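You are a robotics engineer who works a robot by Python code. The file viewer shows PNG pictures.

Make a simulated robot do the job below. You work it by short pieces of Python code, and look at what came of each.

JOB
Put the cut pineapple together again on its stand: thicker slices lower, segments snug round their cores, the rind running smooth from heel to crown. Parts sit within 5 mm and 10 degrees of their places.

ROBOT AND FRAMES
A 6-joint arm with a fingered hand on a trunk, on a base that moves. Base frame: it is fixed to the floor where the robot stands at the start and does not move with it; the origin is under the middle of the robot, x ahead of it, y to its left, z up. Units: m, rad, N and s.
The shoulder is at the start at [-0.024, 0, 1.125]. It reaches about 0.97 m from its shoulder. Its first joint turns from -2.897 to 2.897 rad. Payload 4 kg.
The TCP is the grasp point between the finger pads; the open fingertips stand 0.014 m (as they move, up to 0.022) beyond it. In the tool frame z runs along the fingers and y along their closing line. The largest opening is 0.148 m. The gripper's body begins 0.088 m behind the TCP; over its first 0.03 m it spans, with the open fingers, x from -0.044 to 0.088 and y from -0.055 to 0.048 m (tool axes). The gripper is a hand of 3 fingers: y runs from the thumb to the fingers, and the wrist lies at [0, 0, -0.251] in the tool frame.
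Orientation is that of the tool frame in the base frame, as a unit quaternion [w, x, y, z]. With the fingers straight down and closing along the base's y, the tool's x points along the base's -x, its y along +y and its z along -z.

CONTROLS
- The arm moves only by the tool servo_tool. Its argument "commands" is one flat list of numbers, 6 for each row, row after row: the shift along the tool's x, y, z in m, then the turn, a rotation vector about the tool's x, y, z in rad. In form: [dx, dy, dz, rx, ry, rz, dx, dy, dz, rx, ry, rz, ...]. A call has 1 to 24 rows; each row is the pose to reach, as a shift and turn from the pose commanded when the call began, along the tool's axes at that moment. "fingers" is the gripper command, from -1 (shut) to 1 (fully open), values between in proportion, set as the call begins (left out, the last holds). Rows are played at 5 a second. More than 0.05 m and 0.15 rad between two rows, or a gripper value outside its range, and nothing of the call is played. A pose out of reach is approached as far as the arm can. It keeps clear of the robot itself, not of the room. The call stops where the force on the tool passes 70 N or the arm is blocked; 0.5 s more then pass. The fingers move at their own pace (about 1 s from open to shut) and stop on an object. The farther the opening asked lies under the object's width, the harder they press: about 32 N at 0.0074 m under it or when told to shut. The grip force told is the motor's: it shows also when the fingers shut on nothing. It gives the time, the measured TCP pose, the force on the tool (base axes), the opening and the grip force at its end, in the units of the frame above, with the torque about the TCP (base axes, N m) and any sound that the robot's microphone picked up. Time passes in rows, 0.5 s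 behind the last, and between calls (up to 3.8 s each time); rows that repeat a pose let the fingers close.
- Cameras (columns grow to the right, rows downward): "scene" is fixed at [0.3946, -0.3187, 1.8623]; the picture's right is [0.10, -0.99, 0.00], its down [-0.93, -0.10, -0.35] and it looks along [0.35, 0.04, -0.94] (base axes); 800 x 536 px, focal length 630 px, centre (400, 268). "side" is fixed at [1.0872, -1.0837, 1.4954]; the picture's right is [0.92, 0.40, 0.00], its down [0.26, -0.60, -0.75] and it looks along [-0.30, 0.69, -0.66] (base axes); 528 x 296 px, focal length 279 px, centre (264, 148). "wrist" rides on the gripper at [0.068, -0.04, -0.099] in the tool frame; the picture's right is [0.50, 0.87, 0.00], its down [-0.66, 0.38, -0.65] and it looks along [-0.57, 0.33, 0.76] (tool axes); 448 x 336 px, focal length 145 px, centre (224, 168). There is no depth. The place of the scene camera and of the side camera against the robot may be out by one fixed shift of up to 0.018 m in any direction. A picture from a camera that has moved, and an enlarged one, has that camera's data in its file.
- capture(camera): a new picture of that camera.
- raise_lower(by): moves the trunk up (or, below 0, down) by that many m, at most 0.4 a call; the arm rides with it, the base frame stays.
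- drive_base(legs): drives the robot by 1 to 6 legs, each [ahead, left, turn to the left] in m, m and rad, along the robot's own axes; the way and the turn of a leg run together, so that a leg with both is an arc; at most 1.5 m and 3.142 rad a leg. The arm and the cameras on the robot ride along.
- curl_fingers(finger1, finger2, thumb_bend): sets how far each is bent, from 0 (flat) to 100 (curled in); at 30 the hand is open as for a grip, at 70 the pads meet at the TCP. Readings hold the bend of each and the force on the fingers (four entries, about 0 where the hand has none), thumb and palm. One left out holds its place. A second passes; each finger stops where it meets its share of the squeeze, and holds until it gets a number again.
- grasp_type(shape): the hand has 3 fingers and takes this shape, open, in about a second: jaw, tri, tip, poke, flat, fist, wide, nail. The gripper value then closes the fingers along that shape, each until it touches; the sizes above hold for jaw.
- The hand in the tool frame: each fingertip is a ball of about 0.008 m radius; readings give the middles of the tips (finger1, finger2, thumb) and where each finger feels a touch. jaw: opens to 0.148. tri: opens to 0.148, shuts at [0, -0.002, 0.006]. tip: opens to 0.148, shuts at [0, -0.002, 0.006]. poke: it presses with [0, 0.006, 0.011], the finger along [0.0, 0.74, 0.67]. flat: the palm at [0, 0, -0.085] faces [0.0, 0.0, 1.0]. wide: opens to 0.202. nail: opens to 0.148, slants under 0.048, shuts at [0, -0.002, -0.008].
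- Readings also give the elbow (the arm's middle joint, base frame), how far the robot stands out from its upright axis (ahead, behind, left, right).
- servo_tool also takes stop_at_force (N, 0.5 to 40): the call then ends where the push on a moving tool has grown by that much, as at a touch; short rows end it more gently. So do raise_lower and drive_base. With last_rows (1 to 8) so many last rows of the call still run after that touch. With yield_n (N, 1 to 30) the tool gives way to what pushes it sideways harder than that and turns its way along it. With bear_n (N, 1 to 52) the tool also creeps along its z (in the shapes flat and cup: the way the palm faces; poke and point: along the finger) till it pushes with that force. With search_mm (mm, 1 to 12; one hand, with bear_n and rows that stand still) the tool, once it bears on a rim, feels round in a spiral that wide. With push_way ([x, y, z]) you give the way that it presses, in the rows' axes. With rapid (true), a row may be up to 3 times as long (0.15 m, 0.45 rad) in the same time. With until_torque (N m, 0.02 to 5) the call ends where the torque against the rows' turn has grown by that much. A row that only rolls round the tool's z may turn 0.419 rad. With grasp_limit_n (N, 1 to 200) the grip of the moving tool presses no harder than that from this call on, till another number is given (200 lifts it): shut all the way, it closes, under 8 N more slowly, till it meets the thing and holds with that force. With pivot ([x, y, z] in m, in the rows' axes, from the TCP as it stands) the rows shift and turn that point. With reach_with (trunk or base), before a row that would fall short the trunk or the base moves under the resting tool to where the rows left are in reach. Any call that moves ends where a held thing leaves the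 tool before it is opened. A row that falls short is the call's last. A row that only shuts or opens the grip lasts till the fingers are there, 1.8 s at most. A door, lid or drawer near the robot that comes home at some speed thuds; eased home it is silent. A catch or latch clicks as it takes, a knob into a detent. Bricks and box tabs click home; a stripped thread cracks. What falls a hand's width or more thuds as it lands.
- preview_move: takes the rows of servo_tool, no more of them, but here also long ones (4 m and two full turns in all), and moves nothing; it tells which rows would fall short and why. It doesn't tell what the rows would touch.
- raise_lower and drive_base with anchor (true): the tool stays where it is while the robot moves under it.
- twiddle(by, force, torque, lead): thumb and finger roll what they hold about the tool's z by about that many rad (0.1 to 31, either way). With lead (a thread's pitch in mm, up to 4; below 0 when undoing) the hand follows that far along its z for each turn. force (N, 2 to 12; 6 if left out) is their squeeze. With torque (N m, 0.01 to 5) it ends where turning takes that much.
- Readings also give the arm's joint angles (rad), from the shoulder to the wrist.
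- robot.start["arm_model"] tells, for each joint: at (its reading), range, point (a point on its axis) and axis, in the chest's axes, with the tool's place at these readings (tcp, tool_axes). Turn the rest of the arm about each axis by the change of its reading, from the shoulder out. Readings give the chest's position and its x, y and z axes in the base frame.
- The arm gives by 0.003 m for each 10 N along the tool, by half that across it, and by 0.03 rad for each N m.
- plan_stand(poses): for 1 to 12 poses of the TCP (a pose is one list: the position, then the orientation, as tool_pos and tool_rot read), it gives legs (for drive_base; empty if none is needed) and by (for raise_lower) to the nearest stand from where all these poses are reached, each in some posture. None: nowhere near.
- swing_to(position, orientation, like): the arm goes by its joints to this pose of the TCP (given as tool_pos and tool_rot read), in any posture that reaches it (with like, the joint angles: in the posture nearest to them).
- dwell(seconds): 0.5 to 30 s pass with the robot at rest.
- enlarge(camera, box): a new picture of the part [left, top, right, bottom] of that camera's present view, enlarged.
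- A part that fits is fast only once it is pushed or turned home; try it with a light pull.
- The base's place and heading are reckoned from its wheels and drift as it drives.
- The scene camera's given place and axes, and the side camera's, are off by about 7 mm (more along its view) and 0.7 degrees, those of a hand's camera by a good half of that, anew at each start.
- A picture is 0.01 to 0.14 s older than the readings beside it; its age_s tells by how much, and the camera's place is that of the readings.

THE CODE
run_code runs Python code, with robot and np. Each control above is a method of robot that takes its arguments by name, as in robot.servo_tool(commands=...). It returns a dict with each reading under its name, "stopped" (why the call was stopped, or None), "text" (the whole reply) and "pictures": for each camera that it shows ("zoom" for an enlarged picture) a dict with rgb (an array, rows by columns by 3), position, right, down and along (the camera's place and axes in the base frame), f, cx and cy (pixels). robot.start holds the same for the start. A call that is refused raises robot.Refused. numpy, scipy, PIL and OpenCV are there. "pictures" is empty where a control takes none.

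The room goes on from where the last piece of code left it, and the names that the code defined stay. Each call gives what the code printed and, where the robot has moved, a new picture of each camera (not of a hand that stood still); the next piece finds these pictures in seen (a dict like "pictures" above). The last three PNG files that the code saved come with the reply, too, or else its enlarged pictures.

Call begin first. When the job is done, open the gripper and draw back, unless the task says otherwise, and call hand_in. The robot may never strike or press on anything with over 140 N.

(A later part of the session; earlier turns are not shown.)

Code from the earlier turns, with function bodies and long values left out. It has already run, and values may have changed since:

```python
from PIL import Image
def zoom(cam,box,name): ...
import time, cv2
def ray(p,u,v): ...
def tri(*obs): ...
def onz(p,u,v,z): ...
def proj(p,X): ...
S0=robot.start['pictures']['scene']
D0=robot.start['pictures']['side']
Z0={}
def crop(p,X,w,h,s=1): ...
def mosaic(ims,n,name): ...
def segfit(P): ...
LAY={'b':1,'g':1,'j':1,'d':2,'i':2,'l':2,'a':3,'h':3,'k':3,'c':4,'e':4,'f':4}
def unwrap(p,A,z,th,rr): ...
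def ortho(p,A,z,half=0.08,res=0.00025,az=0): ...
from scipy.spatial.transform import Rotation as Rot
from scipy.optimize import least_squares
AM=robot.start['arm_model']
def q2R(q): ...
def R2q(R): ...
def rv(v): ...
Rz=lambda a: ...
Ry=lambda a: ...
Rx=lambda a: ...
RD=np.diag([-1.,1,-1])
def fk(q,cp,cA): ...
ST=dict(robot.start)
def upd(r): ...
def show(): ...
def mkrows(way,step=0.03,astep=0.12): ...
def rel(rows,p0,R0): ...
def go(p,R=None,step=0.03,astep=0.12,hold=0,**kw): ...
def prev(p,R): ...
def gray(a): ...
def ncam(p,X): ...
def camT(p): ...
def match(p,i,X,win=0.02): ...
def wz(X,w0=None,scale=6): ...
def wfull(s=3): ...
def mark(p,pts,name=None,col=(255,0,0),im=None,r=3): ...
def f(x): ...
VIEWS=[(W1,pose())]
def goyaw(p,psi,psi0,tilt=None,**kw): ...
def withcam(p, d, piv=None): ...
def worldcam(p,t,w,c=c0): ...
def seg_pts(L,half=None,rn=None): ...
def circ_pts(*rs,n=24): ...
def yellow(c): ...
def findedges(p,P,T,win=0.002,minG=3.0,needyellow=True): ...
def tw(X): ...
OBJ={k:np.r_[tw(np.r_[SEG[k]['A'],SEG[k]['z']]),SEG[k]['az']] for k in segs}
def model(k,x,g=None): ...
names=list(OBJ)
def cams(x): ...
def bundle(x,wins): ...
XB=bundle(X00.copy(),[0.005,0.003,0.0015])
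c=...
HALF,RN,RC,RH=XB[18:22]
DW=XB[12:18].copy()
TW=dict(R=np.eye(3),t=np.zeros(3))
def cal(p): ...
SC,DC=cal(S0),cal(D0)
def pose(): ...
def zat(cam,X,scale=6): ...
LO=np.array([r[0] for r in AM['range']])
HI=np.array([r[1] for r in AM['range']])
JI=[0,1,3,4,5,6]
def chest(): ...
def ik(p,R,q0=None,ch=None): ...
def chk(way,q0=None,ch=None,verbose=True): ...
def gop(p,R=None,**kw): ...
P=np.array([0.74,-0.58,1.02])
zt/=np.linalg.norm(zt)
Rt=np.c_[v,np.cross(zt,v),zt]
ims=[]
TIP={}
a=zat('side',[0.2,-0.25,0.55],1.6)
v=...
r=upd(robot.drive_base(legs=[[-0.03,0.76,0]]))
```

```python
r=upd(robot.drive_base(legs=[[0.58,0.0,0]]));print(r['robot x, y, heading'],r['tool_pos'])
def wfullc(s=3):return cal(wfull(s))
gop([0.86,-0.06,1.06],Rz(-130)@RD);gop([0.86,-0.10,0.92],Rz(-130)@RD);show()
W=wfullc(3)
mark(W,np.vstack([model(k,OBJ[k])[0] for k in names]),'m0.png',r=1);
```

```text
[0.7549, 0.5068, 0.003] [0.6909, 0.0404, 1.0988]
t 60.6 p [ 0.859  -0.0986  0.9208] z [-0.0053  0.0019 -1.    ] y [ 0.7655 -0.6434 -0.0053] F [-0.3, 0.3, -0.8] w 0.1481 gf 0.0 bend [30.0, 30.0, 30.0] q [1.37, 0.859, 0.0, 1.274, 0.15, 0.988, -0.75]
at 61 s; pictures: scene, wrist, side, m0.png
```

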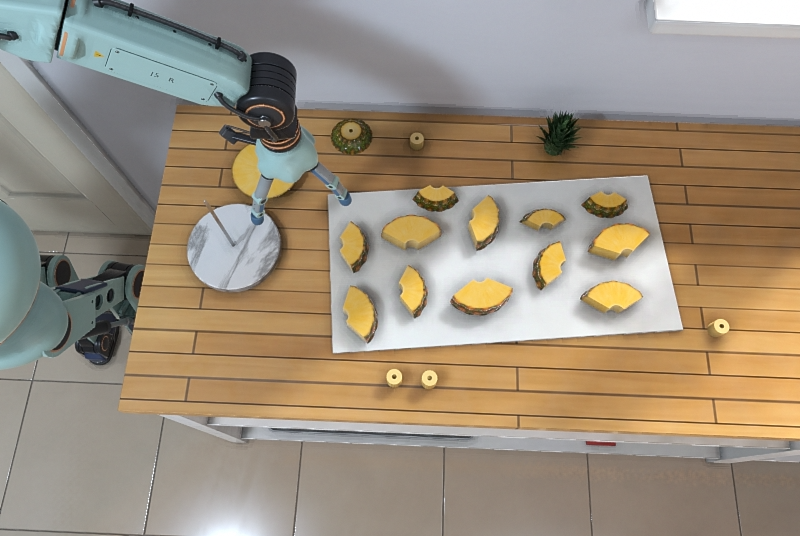

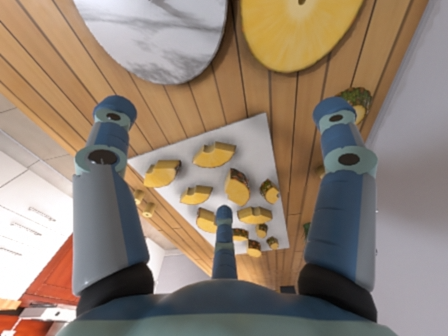

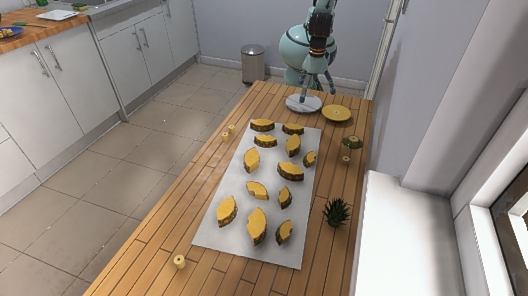

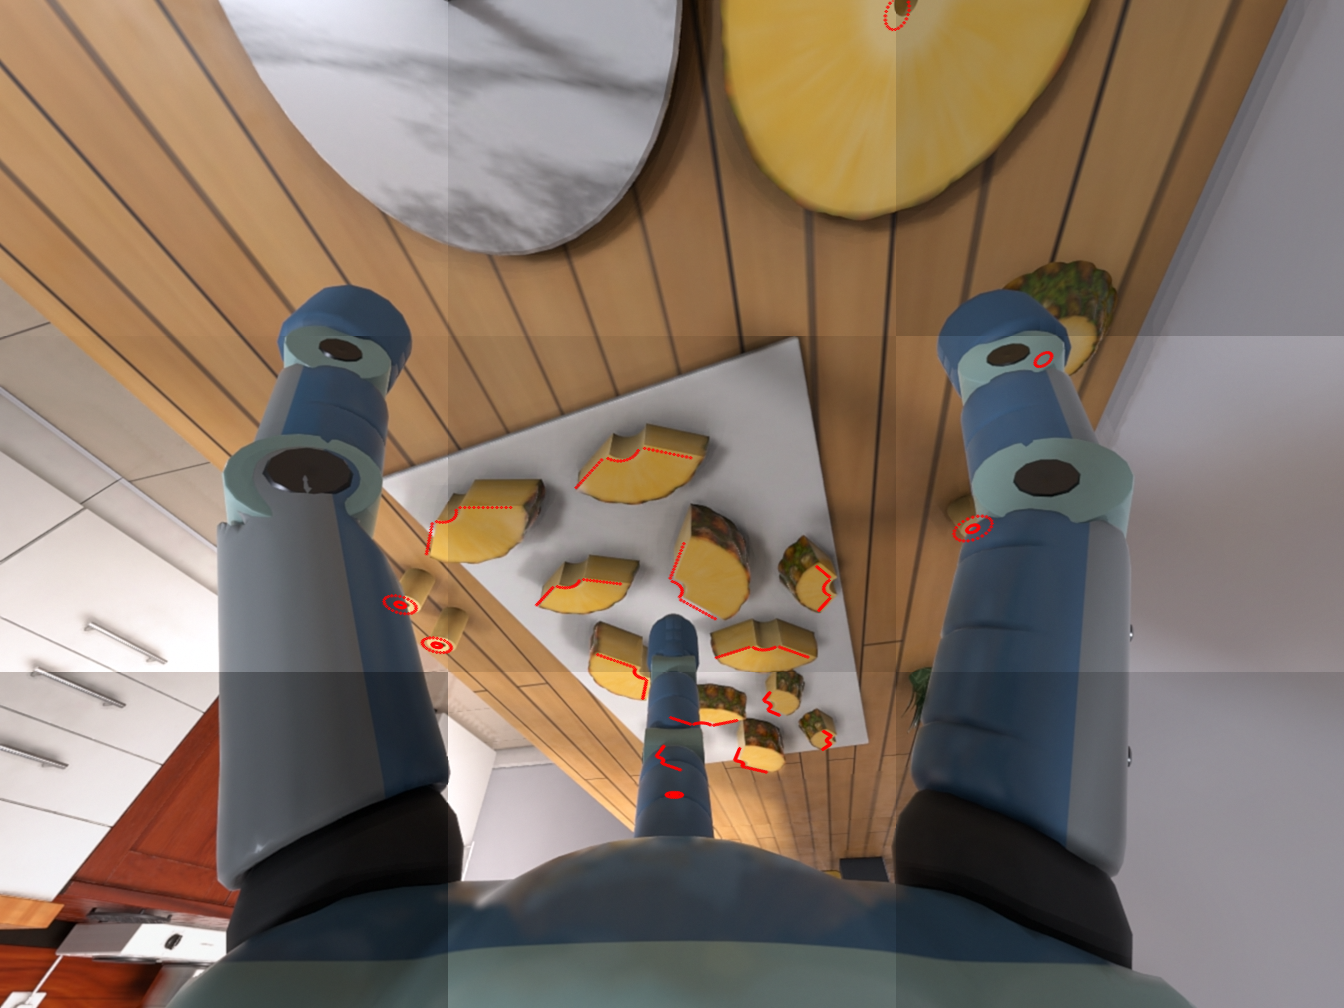

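```python
print(r['text'])
print(ST['text'])
a=zat('scene',[0.82,0.01,0.80],3.5);b=zat('side',[0.80,0.01,0.88],3.5)
Image.fromarray(a['rgb']).save('z1.png');Image.fromarray(b['rgb']).resize((1056,592),Image.LANCZOS).save('z2.png')
if r['pictures']:
    mosaic([r['pictures'][k]['rgb'] for k in r['pictures']],2,'m0.png')
```

```text
time_s: 57.1
tool_pos: [0.6909, 0.0404, 1.0988]
tool_rot: [0.001, 0.818, 0.575, -0.002]
wrist_force: [0.4, 0.4, 0.2]
ft_torque: [-0.04, -0.02, 0.0]
width: 0.1481
gripper_force: 0.0
shape: jaw
bend: [30.0, 30.0, 30.0]
finger forces: [0.1, 0.0, 0.0, 0.0, 0.0, 0.0]
fingertips: [[0.0712, 0.0406, 0.0061], [-0.0703, 0.0409, 0.0058], [0.0001, -0.0818, 0.0063]]
joint angles: [1.709, 0.309, 0.0, 1.74, 0.145, 1.114, -1.426]
elbow: [0.7531, 0.3613, 1.4698]
trunk travel left (down, up): [-0.274, 0.043]
robot x, y, heading: [0.7549, 0.5068, 0.003]
stands out: [0.26, 0.279, 0.358, 0.561]
chest position: [0.6975, 0.5089, 1.1274]
chest axes: [[0.9912, 0.0017, -0.1327], [-0.0018, 1.0, 0.0], [0.1327, 0.0002, 0.9912]]
time_s: 60.6
tool_pos: [0.859, -0.0986, 0.9208]
tool_rot: [-0.002, 0.906, 0.422, -0.002]
wrist_force: [-0.3, 0.3, -0.8]
ft_torque: [0.04, 0.05, -0.01]
width: 0.1481
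gripper_force: 0.0
shape: jaw
bend: [30.0, 30.0, 30.0]
finger forces: [0.1, 0.1, 0.0, 0.0, 0.1, 0.0]
fingertips: [[0.0712, 0.0406, 0.0061], [-0.0703, 0.0409, 0.0058], [0.0001, -0.0818, 0.0063]]
joint angles: [1.37, 0.859, 0.0, 1.274, 0.15, 0.988, -0.75]
elbow: [0.818, 0.2057, 1.3291]
joints allow a turn about the tool's z of: [3.665, -2.269]
trunk travel left (down, up): [-0.274, 0.043]
robot x, y, heading: [0.7554, 0.5068, 0.003]
stands out: [0.26, 0.279, 0.358, 0.699]
chest position: [0.6994, 0.5094, 1.129]
chest axes: [[0.9911, 0.0018, -0.1334], [-0.0018, 1.0, 0.0], [0.1334, 0.0002, 0.9911]]
at 61 s; pictures: z1.png, z2.png
```

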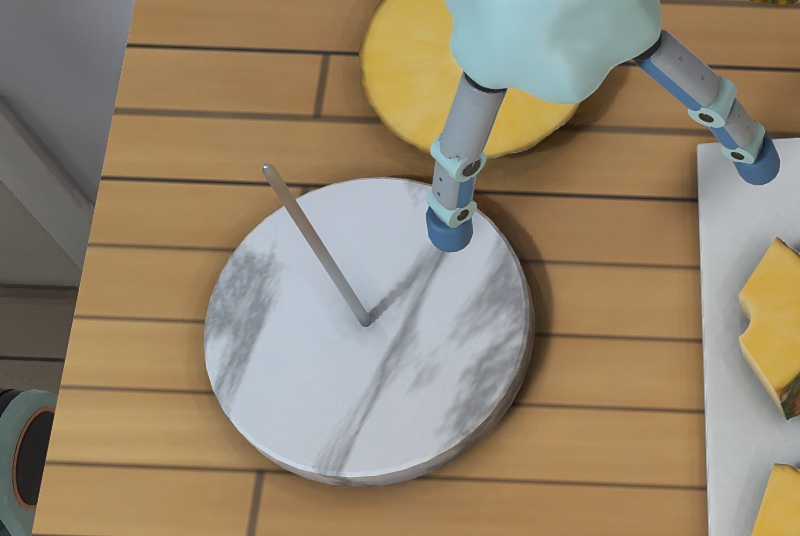

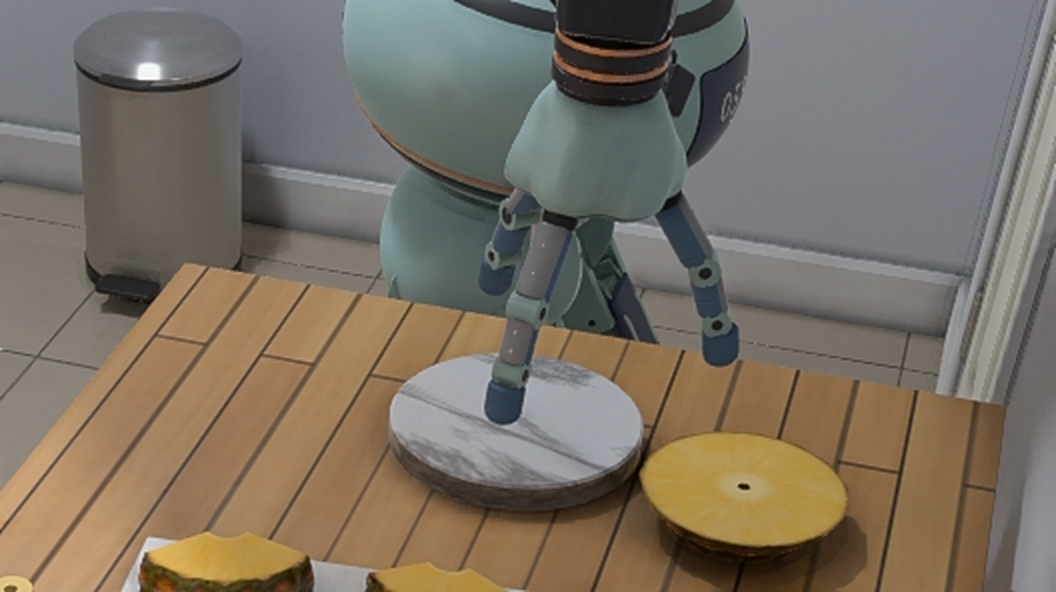

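```python
def fitcirc(views,c,r,wins=(0.004,0.002,0.001),fixz=False,fixr=False,n=90,ny=False,tilt=False):
    x=np.r_[c,r,0,0]
    def M(x):
        P,T=circ_pts(x[3],n=n);Q=rv([x[4],x[5],0]);return P@Q.T+x[:3],T@Q.T
    x0=x.copy();w=np.array([1,1,1e5 if fixz else 1,1e5 if fixr else 1,0.1 if tilt else 1e4,0.1 if tilt else 1e4])
    for win in wins:
        E=[findedges(v,*M(x),win=win,needyellow=ny) for v in views]
        f=lambda x:np.concatenate([((proj(v,M(x)[0][i])-uv)*nn).sum(1) for v,(i,uv,nn) in zip(views,E)]+[(x-x0)*w])
        s=least_squares(f,x,loss='cauchy',f_scale=0.8,x_scale=[1e-3]*4+[1e-2]*2);x=s.x
    return x,[len(e[0]) for e in E],float(np.median(abs(s.fun[:-6])))
old=[cal(Z0['stand']['scene']),cal(Z0['stand']['side'])]
print('old',fitcirc(old,[0.7015,-0.001,0.7815],0.082))
print('newbase',onz(a,366,320,0.7815),onz(a,266,167,0.9593))
gop([0.87,-0.20,0.95],Rz(-130)@RD)
c=onz(a,366,320,0.7815)
new=[zat('scene',c,4.5),zat('side',c,6)]
print('new',fitcirc(new,c,0.082))
im=seen['scene']['rgb']
now=robot.capture(camera='scene')['pictures']['scene']['rgb']
Image.fromarray(np.clip(np.abs(now.astype(int)-S0['rgb'].astype(int))*3,0,255).astype(np.uint8)).save('m0.png')
Image.fromarray(new[0]['rgb']).save('z1.png')
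```

```text
old (array([ 0.701 , -0.0013,  0.7808,  0.083 , -0.    , -0.    ]), [73, 89], 0.3648628512774477)
newbase [0.7966 0.0276 0.7815] [0.7956 0.029  0.9593]
chk False err 0.0061 marg 0.26 q [ 1.3921  1.3013  0.      0.2921  0.1316  1.5195 -0.6967]
Traceback (most recent call last):
  File "code25", line 15, in <module>
    gop([0.87,-0.20,0.95],Rz(-130)@RD)
    ~~~^^^^^^^^^^^^^^^^^^^^^^^^^^^^^^^
  File "code20", line 24, in gop
    assert chk([(p,R)],verbose=False),'path not ok'
           ~~~^^^^^^^^^^^^^^^^^^^^^^^
AssertionError: path not ok
at 61 s; pictures: none, as the robot has not moved
```

```python
gop([0.90,-0.12,0.98],Rz(-130)@RD)
c=onz(a,366,320,0.7815)
new=[zat('scene',c,4.5),zat('side',c,6)]
xs,n_,e_=fitcirc(new,c,0.083);print('new',xs,n_,e_,np.linalg.norm(xs[:2]-[0.701,-0.0013]))
now=robot.capture(camera='scene')['pictures']['scene']['rgb']
Image.fromarray(np.clip(np.abs(now.astype(int)-S0['rgb'].astype(int))*3,0,255).astype(np.uint8)).save('m0.png')
Image.fromarray(new[0]['rgb']).save('z1.png')
```

```text
new [ 0.7957  0.0273  0.7792  0.0845 -0.      0.    ] [89, 89] 0.31276228823524466 0.09892880225583066
at 62 s; pictures: scene, wrist, side, m0.png, z1.png
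```

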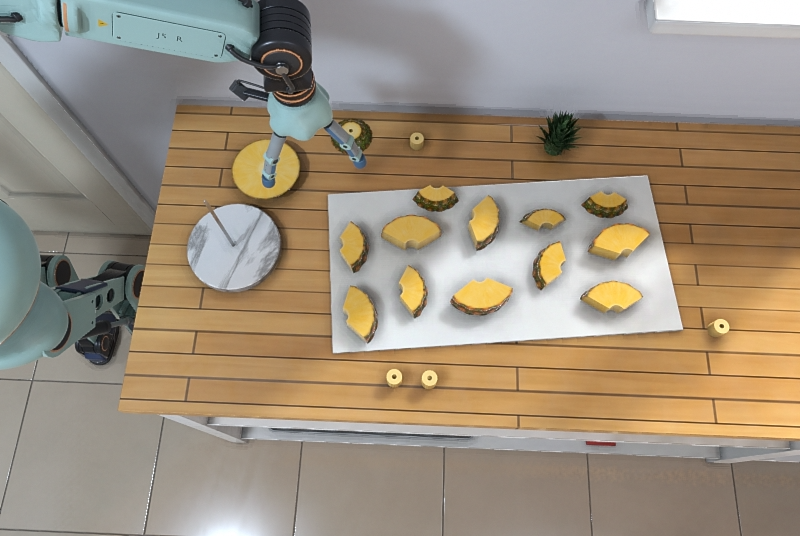

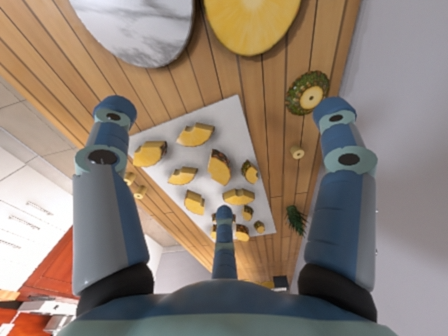

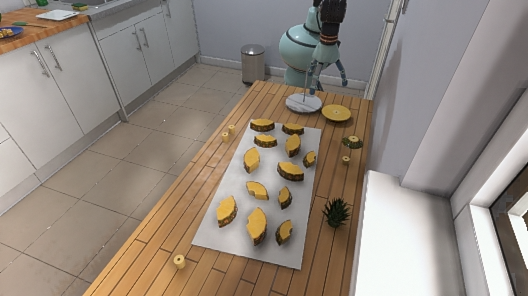

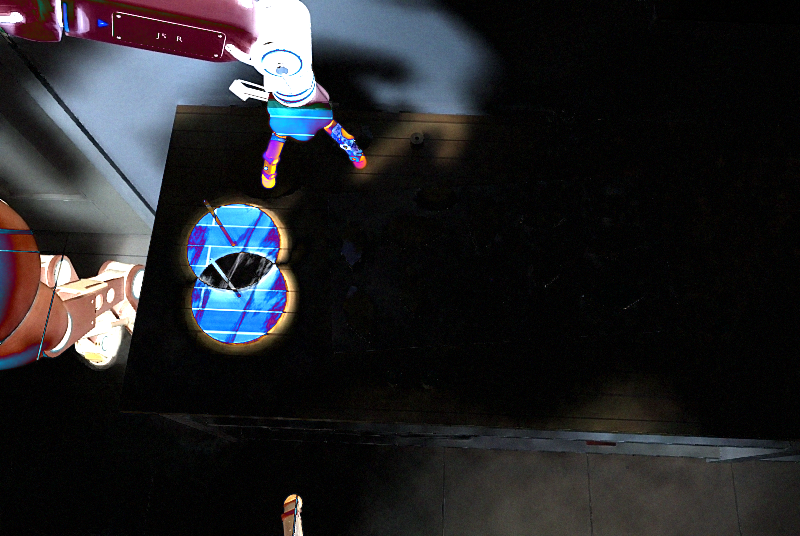

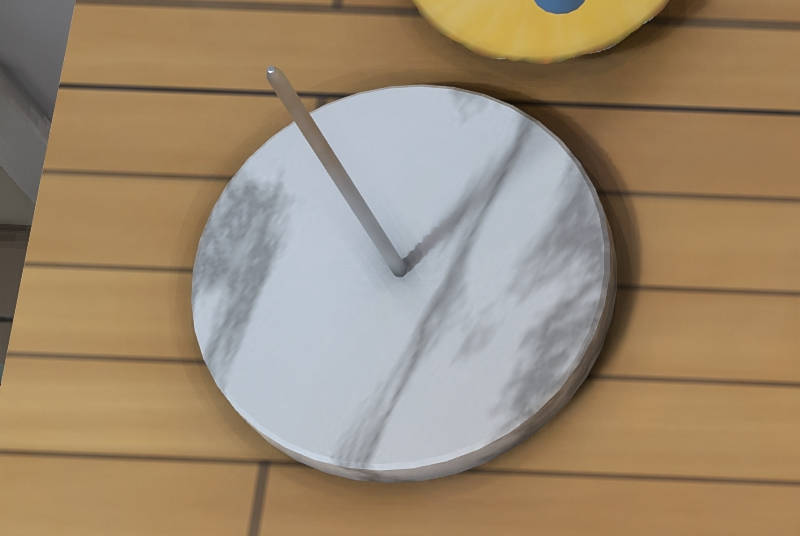

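```python
SP=np.array([0.7958,0.0278]);ZS=0.7812;ZTIP=0.960;ZTAB=0.7612
def wzc(X,scale=4,w0=None):
    if w0 is None:w0=cal(robot.capture(camera='wrist')['pictures']['wrist'])
    z=wz(X,w0,scale);return None if z is None else cal(z)
def cen(k):
    x=OBJ[k];return x[:3]+(Rz(x[3])@[0.02,0,0] if k in LAY else 0)
def movecam(v,x,c):
    Q=Rz(np.degrees(x[3]));q=dict(v);q['position']=c+Q@(v['position']-c)+x[:3]
    for a in('right','down','along'):q[a]=Q@v[a]
    return q
def localize(keys,wins=(0.005,0.0025,0.0012),scale=4,name='m0.png',apply=True,W=None):
    w0=cal(robot.capture(camera='wrist')['pictures']['wrist'])
    V=[(k,wzc(cen(k),scale,w0)) for k in keys];V=[(k,v) for k,v in V if v is not None]
    c=pose()[0];x=np.zeros(4);M={k:model(k,OBJ[k]) for k,v in V}
    for win in wins:
        E=[findedges(movecam(v,x,c),*M[k],win=win) for k,v in V]
        f=lambda x:np.concatenate([((proj(movecam(v,x,c),M[k][0][i])-uv)*n).sum(1) for (k,v),(i,uv,n) in zip(V,E)]+[x*[30,30,1500,100]])
        s=least_squares(f,x,loss='cauchy',f_scale=0.8,x_scale=[1e-3]*3+[3e-3]);x=s.x
    print('loc',x,{k:len(e[0]) for (k,v),e in zip(V,E)},'med %.2f inl %.2f'%(np.median(abs(s.fun[:-4])),np.mean(abs(s.fun[:-4])<1.5)))
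    if name:mosaic([mark(movecam(v,x,c),M[k][0],r=1) for k,v in V],4,name)
    if apply:
        Q=Rz(np.degrees(x[3]));TW['t']=c+Q@(TW['t']-c)+x[:3];TW['R']=Q@TW['R']
    return x
gop([0.92,-0.13,0.88],Rz(-150)@RD);show()
localize(['a','l','b','k','c','d','top','heel','cA','cB']);print(TW,pose()[0])
```

```text
t 63.1 p [ 0.9183 -0.1314  0.8813] z [-0.0014 -0.0024 -1.    ] y [ 0.4948 -0.869   0.0014] F [-0.3, 0.8, -1.1] w 0.1481 gf 0.1 bend [30.0, 30.0, 30.0] q [1.286, 1.037, 0.0, 1.011, 0.145, 1.059, -0.302]
loc [-0.0026 -0.0022 -0.     -0.0061] {'a': 36, 'l': 36, 'b': 23, 'k': 36, 'c': 36, 'd': 36, 'top': 24, 'cA': 0, 'cB': 47} med 0.49 inl 1.00
{'R': array([[ 1.    ,  0.0061,  0.    ],
       [-0.0061,  1.    ,  0.    ],
       [ 0.    ,  0.    ,  1.    ]]), 't': array([-0.0017,  0.0035, -0.    ])} [ 0.9157 -0.1336  0.8813]
at 63 s; pictures: scene, wrist, side, m0.png
```

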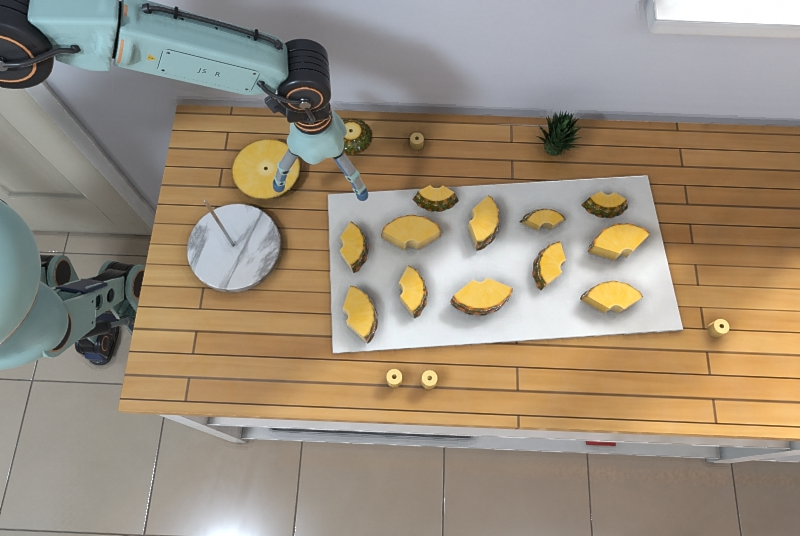

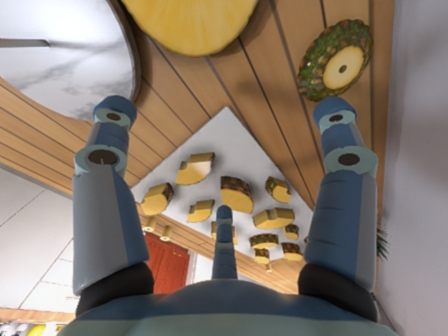

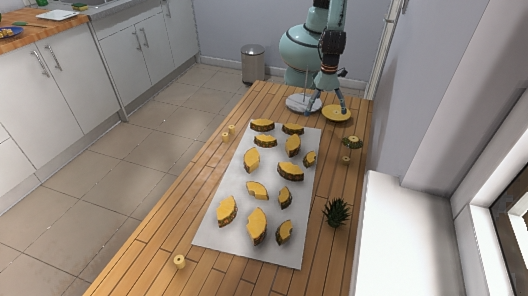

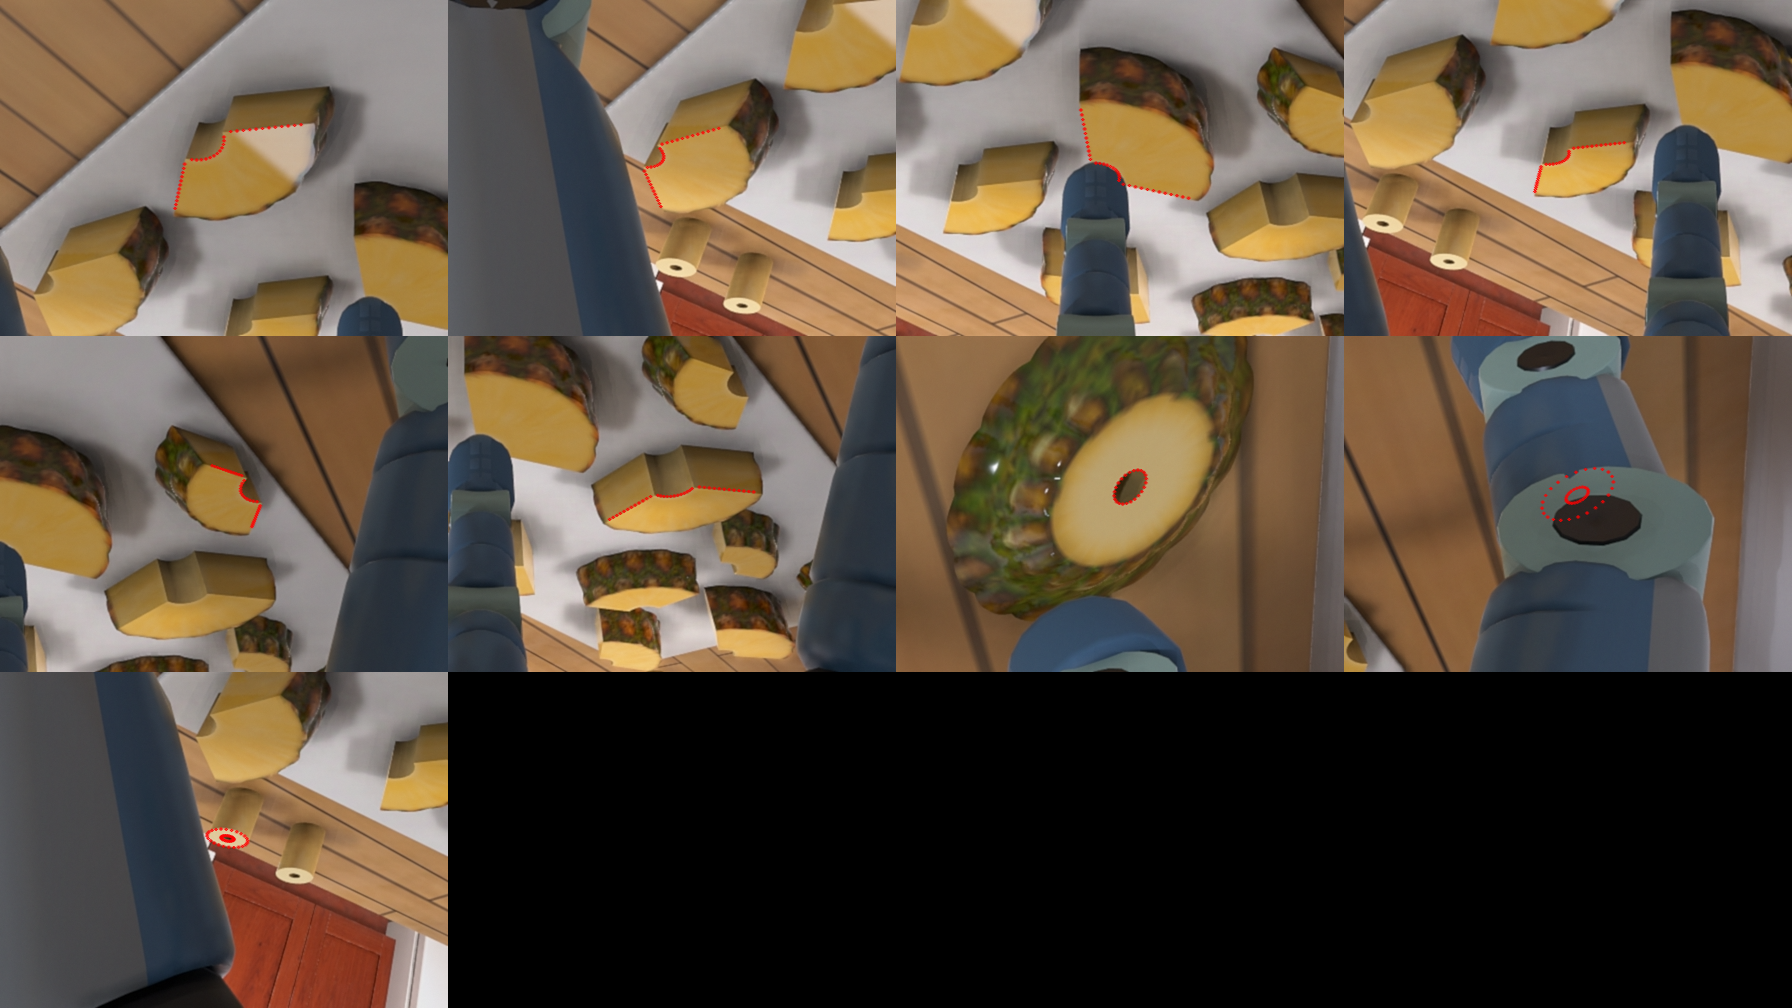

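```python
def ring(c,r,z,n=72):
    P,_=circ_pts(r,n=n);return P+[c[0],c[1],z]
h=OBJ['heel'];tp=OBJ['top']
v=crop(cal(Z0['heel']['side']),h[:3],220,140,4)
im=mark(v,ring(h,0.0655,h[2]),r=1)
for r_,z_,col in((0.045,ZTAB,(0,255,0)),(0.058,ZTAB+0.013,(0,255,255))):mark(v,ring(h,r_,z_),col=col,im=im,r=1)
v2=crop(cal(VIEWS[0][0]) if False else withcam(VIEWS[0][0],DW),h[:3],220,140,4)
im2=mark(v2,ring(h,0.0655,h[2]),r=1)
for r_,z_,col in((0.045,ZTAB,(0,255,0)),(0.058,ZTAB+0.013,(0,255,255))):mark(v2,ring(h,r_,z_),col=col,im=im2,r=1)
v3=crop(cal(Z0['top']['side']),tp[:3],220,140,4)
im3=mark(v3,ring(tp,0.02,tp[2]),r=1)
for r_,z_,col in((0.041,ZTAB,(0,255,0)),(0.031,ZTAB+0.01,(0,255,255))):mark(v3,ring(tp,r_,z_),col=col,im=im3,r=1)
v4=crop(withcam(VIEWS[0][0],DW),tp[:3],110,70,8)
im4=mark(v4,ring(tp,0.02,tp[2]),r=1)
for r_,z_,col in((0.041,ZTAB,(0,255,0)),(0.031,ZTAB+0.01,(0,255,255))):mark(v4,ring(tp,r_,z_),col=col,im=im4,r=1)
mosaic([im,im2,im3,im4],2,'m0.png')
```

```text
at 63 s; pictures: m0.png
```

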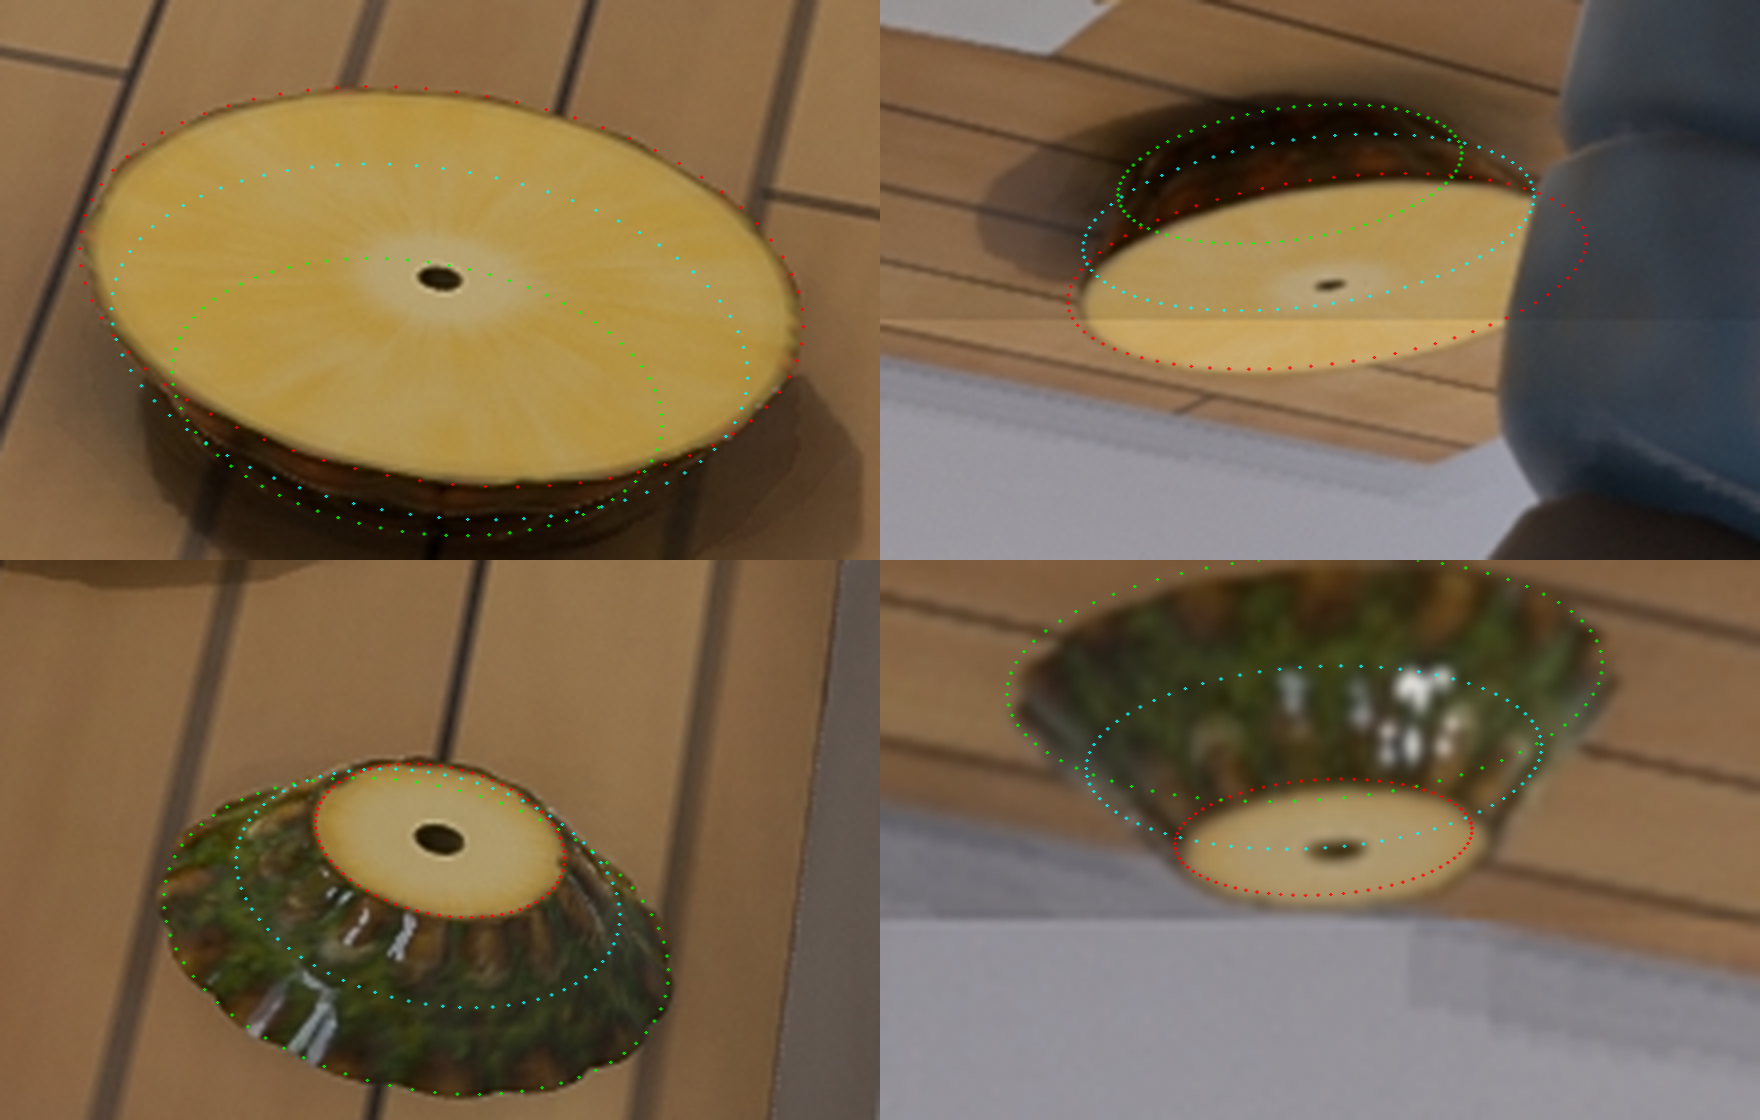

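```python
def Rlean(phi,th):
    # thumb towards azimuth phi; wrist leans th deg towards the thumb
    u=np.array([np.cos(np.radians(phi)),np.sin(np.radians(phi)),0]);c,s=np.cos(np.radians(th)),np.sin(np.radians(th));Z=np.array([0,0,1.])
    y=-u*c+Z*s;z=-Z*c-u*s;return np.c_[np.cross(y,z),y,z],u
Rh,u=Rlean(120,8)
h=OBJ['heel']
Ph=np.r_[h[:2],ZTAB+0.014]+0.039*u-0.006*Rh[:,2]
gop([0.94,-0.04,0.88],Rh);gop(Ph+[0,0,0.06],Rh)
def perr(P,R):
    p,Q=pose();return np.round((p-P)*1000,1),np.round(np.degrees(Rot.from_matrix(Q@R.T).as_rotvec()),2)
T=Ph+[0,0,0.06];print(perr(T,Rh))
for i in range(2):upd(robot.servo_tool(commands=[0]*6));print('zero',perr(T,Rh))
for i in range(4):upd(robot.servo_tool(commands=[0.0005,0,0,0,0,0]));print('x',perr(T,Rh))
for i in range(4):upd(robot.servo_tool(commands=[-0.0005,0,0,0,0,0]));print('-x',perr(T,Rh))
for i in range(3):go(T,Rh);print('go',perr(T,Rh))
print(Rh[:,0])
```

```text
(array([-0.1, -0.3,  0.3]), array([0.25, 0.1 , 0.09]))
zero (array([-0.1, -0.5,  0.3]), array([ 0.36,  0.13, -0.02]))
zero (array([-0.1, -0.6,  0.3]), array([ 0.36,  0.13, -0.02]))
x (array([ 1. , -0.3,  1.1]), array([0.36, 0.13, 0.09]))
x (array([ 1. , -0.3,  1.1]), array([0.36, 0.13, 0.09]))
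x (array([ 1.9,  1.6, -0.1]), array([0.36, 0.13, 0.09]))
x (array([3.2, 1.1, 0.1]), array([0.36, 0.13, 0.09]))
-x (array([2.2, 0.8, 0.8]), array([ 0.36,  0.13, -0.02]))
-x (array([ 2.8, -0.8,  0.2]), array([0.36, 0.13, 0.09]))
-x (array([ 0.7, -0.6, -0.6]), array([ 0.36,  0.13, -0.02]))
-x (array([ 0.7, -0.4, -0.6]), array([ 0.36,  0.13, -0.02]))
go (array([ 1.2, -0.1, -0.3]), array([-0.11, -0.35,  0.14]))
go (array([-1. ,  0.2, -0.6]), array([ 0.  ,  0.15, -0.03]))
go (array([0.1, 0.9, 0.8]), array([-0.  ,  0.16,  0.08]))
[0.866 0.5   0.   ]
at 71 s; pictures: scene, wrist, side
```

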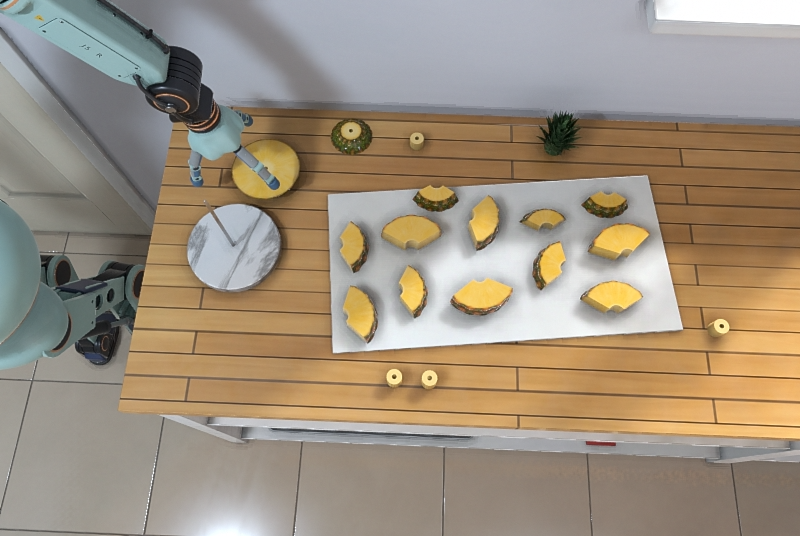

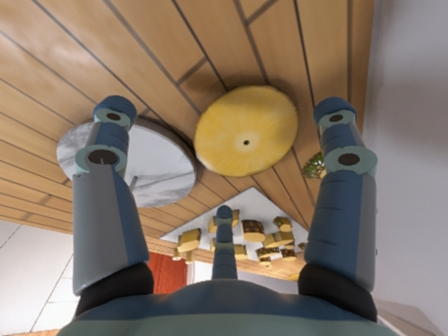

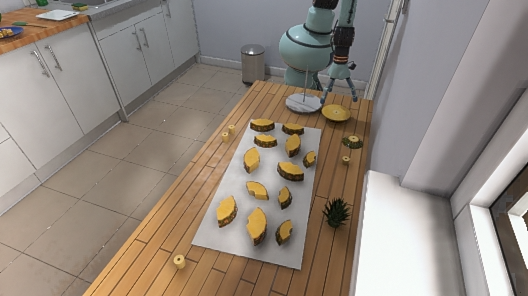

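```python
for i in range(8):
    upd(robot.servo_tool(commands=[0.001*(-1)**i,0,0,0,0,0]))
    v=wzc(h[:3],6);x,n_,e_=fitcirc([v],h[:3],RH,wins=(0.003,0.001),fixz=True,fixr=True,n=36)
    p,R=pose();print(perr(T,Rh),'hole world',np.round((x[:3]-h[:3])*1000,2),'in tool',np.round(R.T@(x[:3]-p)*1000,2),n_,round(e_,2))
```

```text
(array([0.5, 1.7, 1.9]), array([ 0.  ,  0.15, -0.03])) hole world [-0.55  1.69  0.  ] in tool [-0.79 31.13 61.14] [36] 0.2
(array([0. , 1. , 1.3]), array([ 0.  ,  0.15, -0.03])) hole world [0.47 1.21 0.  ] in tool [ 0.64 31.78 60.62] [36] 0.23
(array([0.2, 1.4, 1.3]), array([-0.  ,  0.16,  0.08])) hole world [-0.13  1.4   0.  ] in tool [-0.23 31.56 60.59] [36] 0.04
(array([-0.8,  1.4,  1.7]), array([ 0.  ,  0.15, -0.03])) hole world [1.4  1.66 0.  ] in tool [ 2.16 32.55 61.12] [36] 0.23
(array([0.3, 2. , 1.5]), array([-0.  ,  0.16,  0.08])) hole world [-0.18  2.3   0.  ] in tool [-0.21 31.2  60.74] [36] 0.28
(array([0.3, 0.3, 1.7]), array([ 0.  ,  0.15, -0.03])) hole world [-0.17  0.99  0.  ] in tool [ 0.07 30.85 60.89] [36] 0.15
(array([0. , 1.3, 0.3]), array([-0.  ,  0.16,  0.08])) hole world [-0.64  0.03  0.  ] in tool [-1.14 32.64 59.73] [36] 0.28
(array([-0.7,  0.8,  2.1]), array([ 0.  ,  0.15, -0.03])) hole world [-0.08  1.39  0.  ] in tool [ 0.96 31.42 61.37] [36] 0.23
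at 75 s; pictures: scene, wrist, side, 321_zoom.png, 324_zoom.png, 327_zoom.png
```

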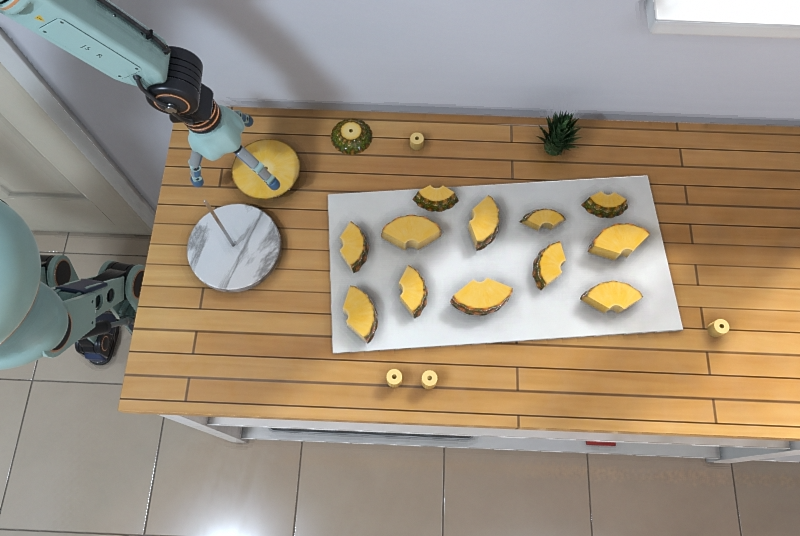

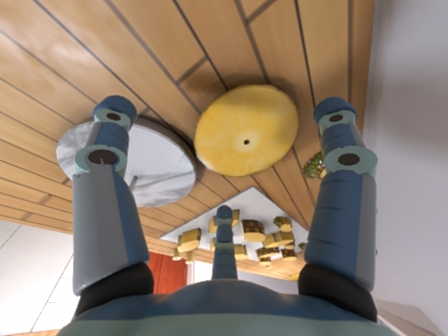

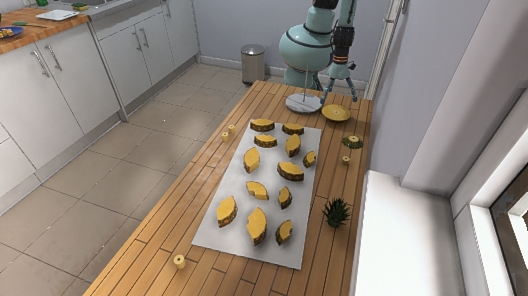

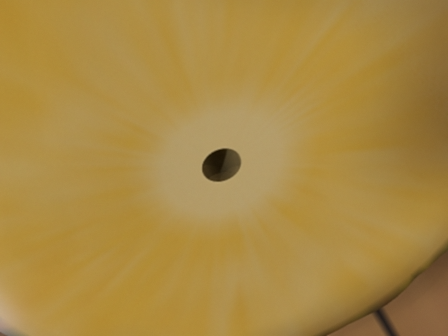

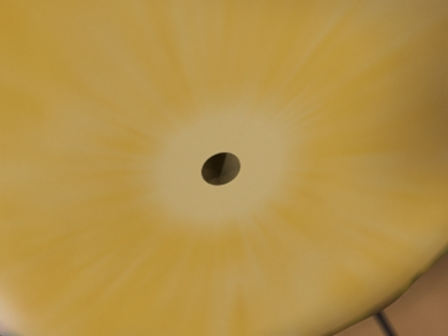

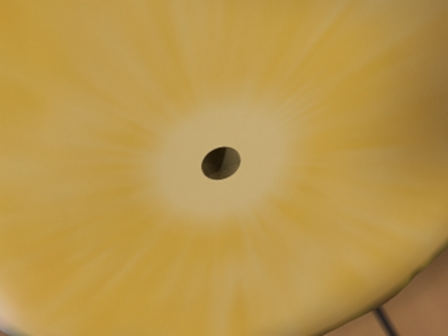

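```python
EST=dict(p=TW['R'].T@(T+[0,0.0012,0.0014]-TW['t']))
def upd(r,pred=None,k=0.3):
    for kk,v in r.items():
        if kk!='pictures':ST[kk]=v
    if r.get('stopped'):print('STOPPED:',r['stopped'])
    for line in r.get('text','').split('\n'):
        if any(w in line.lower() for w in('sound','heard','thud','click','short')):print('>>',line)
    if 'tool_pos' in r:
        m=np.array(r['tool_pos']);pr=EST['p'] if pred is None else pred
        EST['p']=m if (r.get('stopped') or np.linalg.norm(m-pr)>0.003) else pr+k*(m-pr)
    return r
def pose():return TW['R']@EST['p']+TW['t'],TW['R']@q2R(ST['tool_rot'])
def cal(p):
    if 'cal' in p:return p
    o=np.array(p['position'])
    if np.linalg.norm(o-S0['position'])<1e-3:q=worldcam(p,XB[0:3],XB[3:6])
    elif np.linalg.norm(o-D0['position'])<1e-3:q=worldcam(p,XB[6:9],XB[9:12])
    else:
        q=withcam(p,DW);q['position']=TW['R']@(q['position']+EST['p']-ST['tool_pos'])+TW['t']
        for a in('right','down','along'):q[a]=TW['R']@q[a]
    q['cal']=1;return q
def go(p,R=None,step=0.03,astep=0.12,hold=0,**kw):
    p0,R0=pose()
    if R is None:R=R0
    rows=mkrows([(p,R)],step,astep);rows+= [rows[-1]]*hold
    while rows:
        ch=rows[:24];rows=rows[24:]
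        dist=np.linalg.norm(ch[-1][0]-p0)+0.1*Rot.from_matrix(R0.T@ch[-1][1]).magnitude()
        r=upd(robot.servo_tool(commands=rel(ch,p0,R0),**kw),TW['R'].T@(ch[-1][0]-TW['t']),0.3 if dist<0.02 else 0.5 if dist<0.08 else 0.8)
        if r['stopped']:break
        p0,R0=ch[-1]
    return r
def curl(f1=None,f2=None,th=None):
    kw={k:float(v) for k,v in(('finger1',f1),('finger2',f2),('thumb_bend',th)) if v is not None}
    r=upd(robot.curl_fingers(**kw),k=0.1);fing();return r
def fing():
    t=np.array(ST['fingertips']);print('  r',np.round(np.hypot(t[:,0],t[:,1])*1000,1),'z',np.round(t[:,2]*1000,1),'bend',ST['bend'],'ff',ST['finger forces'],'gf',ST['gripper_force'],'F',ST['wrist_force'],'T',ST['ft_torque'],{k:v for k,v in ST.items() if 'touch' in k and k in ST['text']})
def r2b(r):return 30+(0.082-r)/0.00185 if r<0.082 else 30-(r-0.082)/0.0011
TW['t']=TW['t']-[0,0.0012,0]
curl(18,18,r2b(0.040))
go(Ph+[0,0,0.03],Rh,grasp_limit_n=14);fing()
r=go(Ph+[0,0,0.005],Rh,step=0.005,stop_at_force=3);print(perr(Ph,Rh));fing()
def looks(X,s1=5,s2=6,sw=1.5,name='m0.png',marks=None):
    V=[zat('scene',X,s1),zat('side',X,s2),wzc(X,sw)]
    ims=[(v['rgb'] if marks is None else mark(v,marks,r=1)) for v in V if v is not None]
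    ims=[cv2.resize(i,(int(i.shape[1]*536/i.shape[0]),536),interpolation=cv2.INTER_CUBIC) for i in ims]
    mosaic(ims,2,name);return V
looks(h[:3]+[0,0,0.02],4);
```

```text
r [96.1 96.  54.5] z [-0.5 -1.1  9.4] bend [18.0, 18.0, 34.0] ff [0.0, 0.0, 0.0, 0.0, 0.0, 0.0] gf 0.1 F [0.4, 0.7, 0.6] T [0.0, 0.0, 0.0] {}
  r [96.1 96.  46.9] z [-0.5 -1.1  8.1] bend [18.0, 18.0, 37.0] ff [0.0, 0.0, 0.1, 0.1, 0.0, 0.0] gf 0.0 F [0.0, -0.1, 1.1] T [-0.02, -0.02, 0.0] {}
(array([-0.5,  0. ,  4.5]), array([ 0.11,  0.18, -0.03]))
  r [96.1 96.  35.5] z [-0.5 -1.1  3.5] bend [18.0, 18.0, 53.0] ff [0.0, 0.0, 0.1, 0.0, 0.1, 0.1] gf 0.1 F [0.8, 0.1, -0.1] T [0.02, -0.01, 0.0] {}
at 79 s; pictures: scene, wrist, side, m0.png
```

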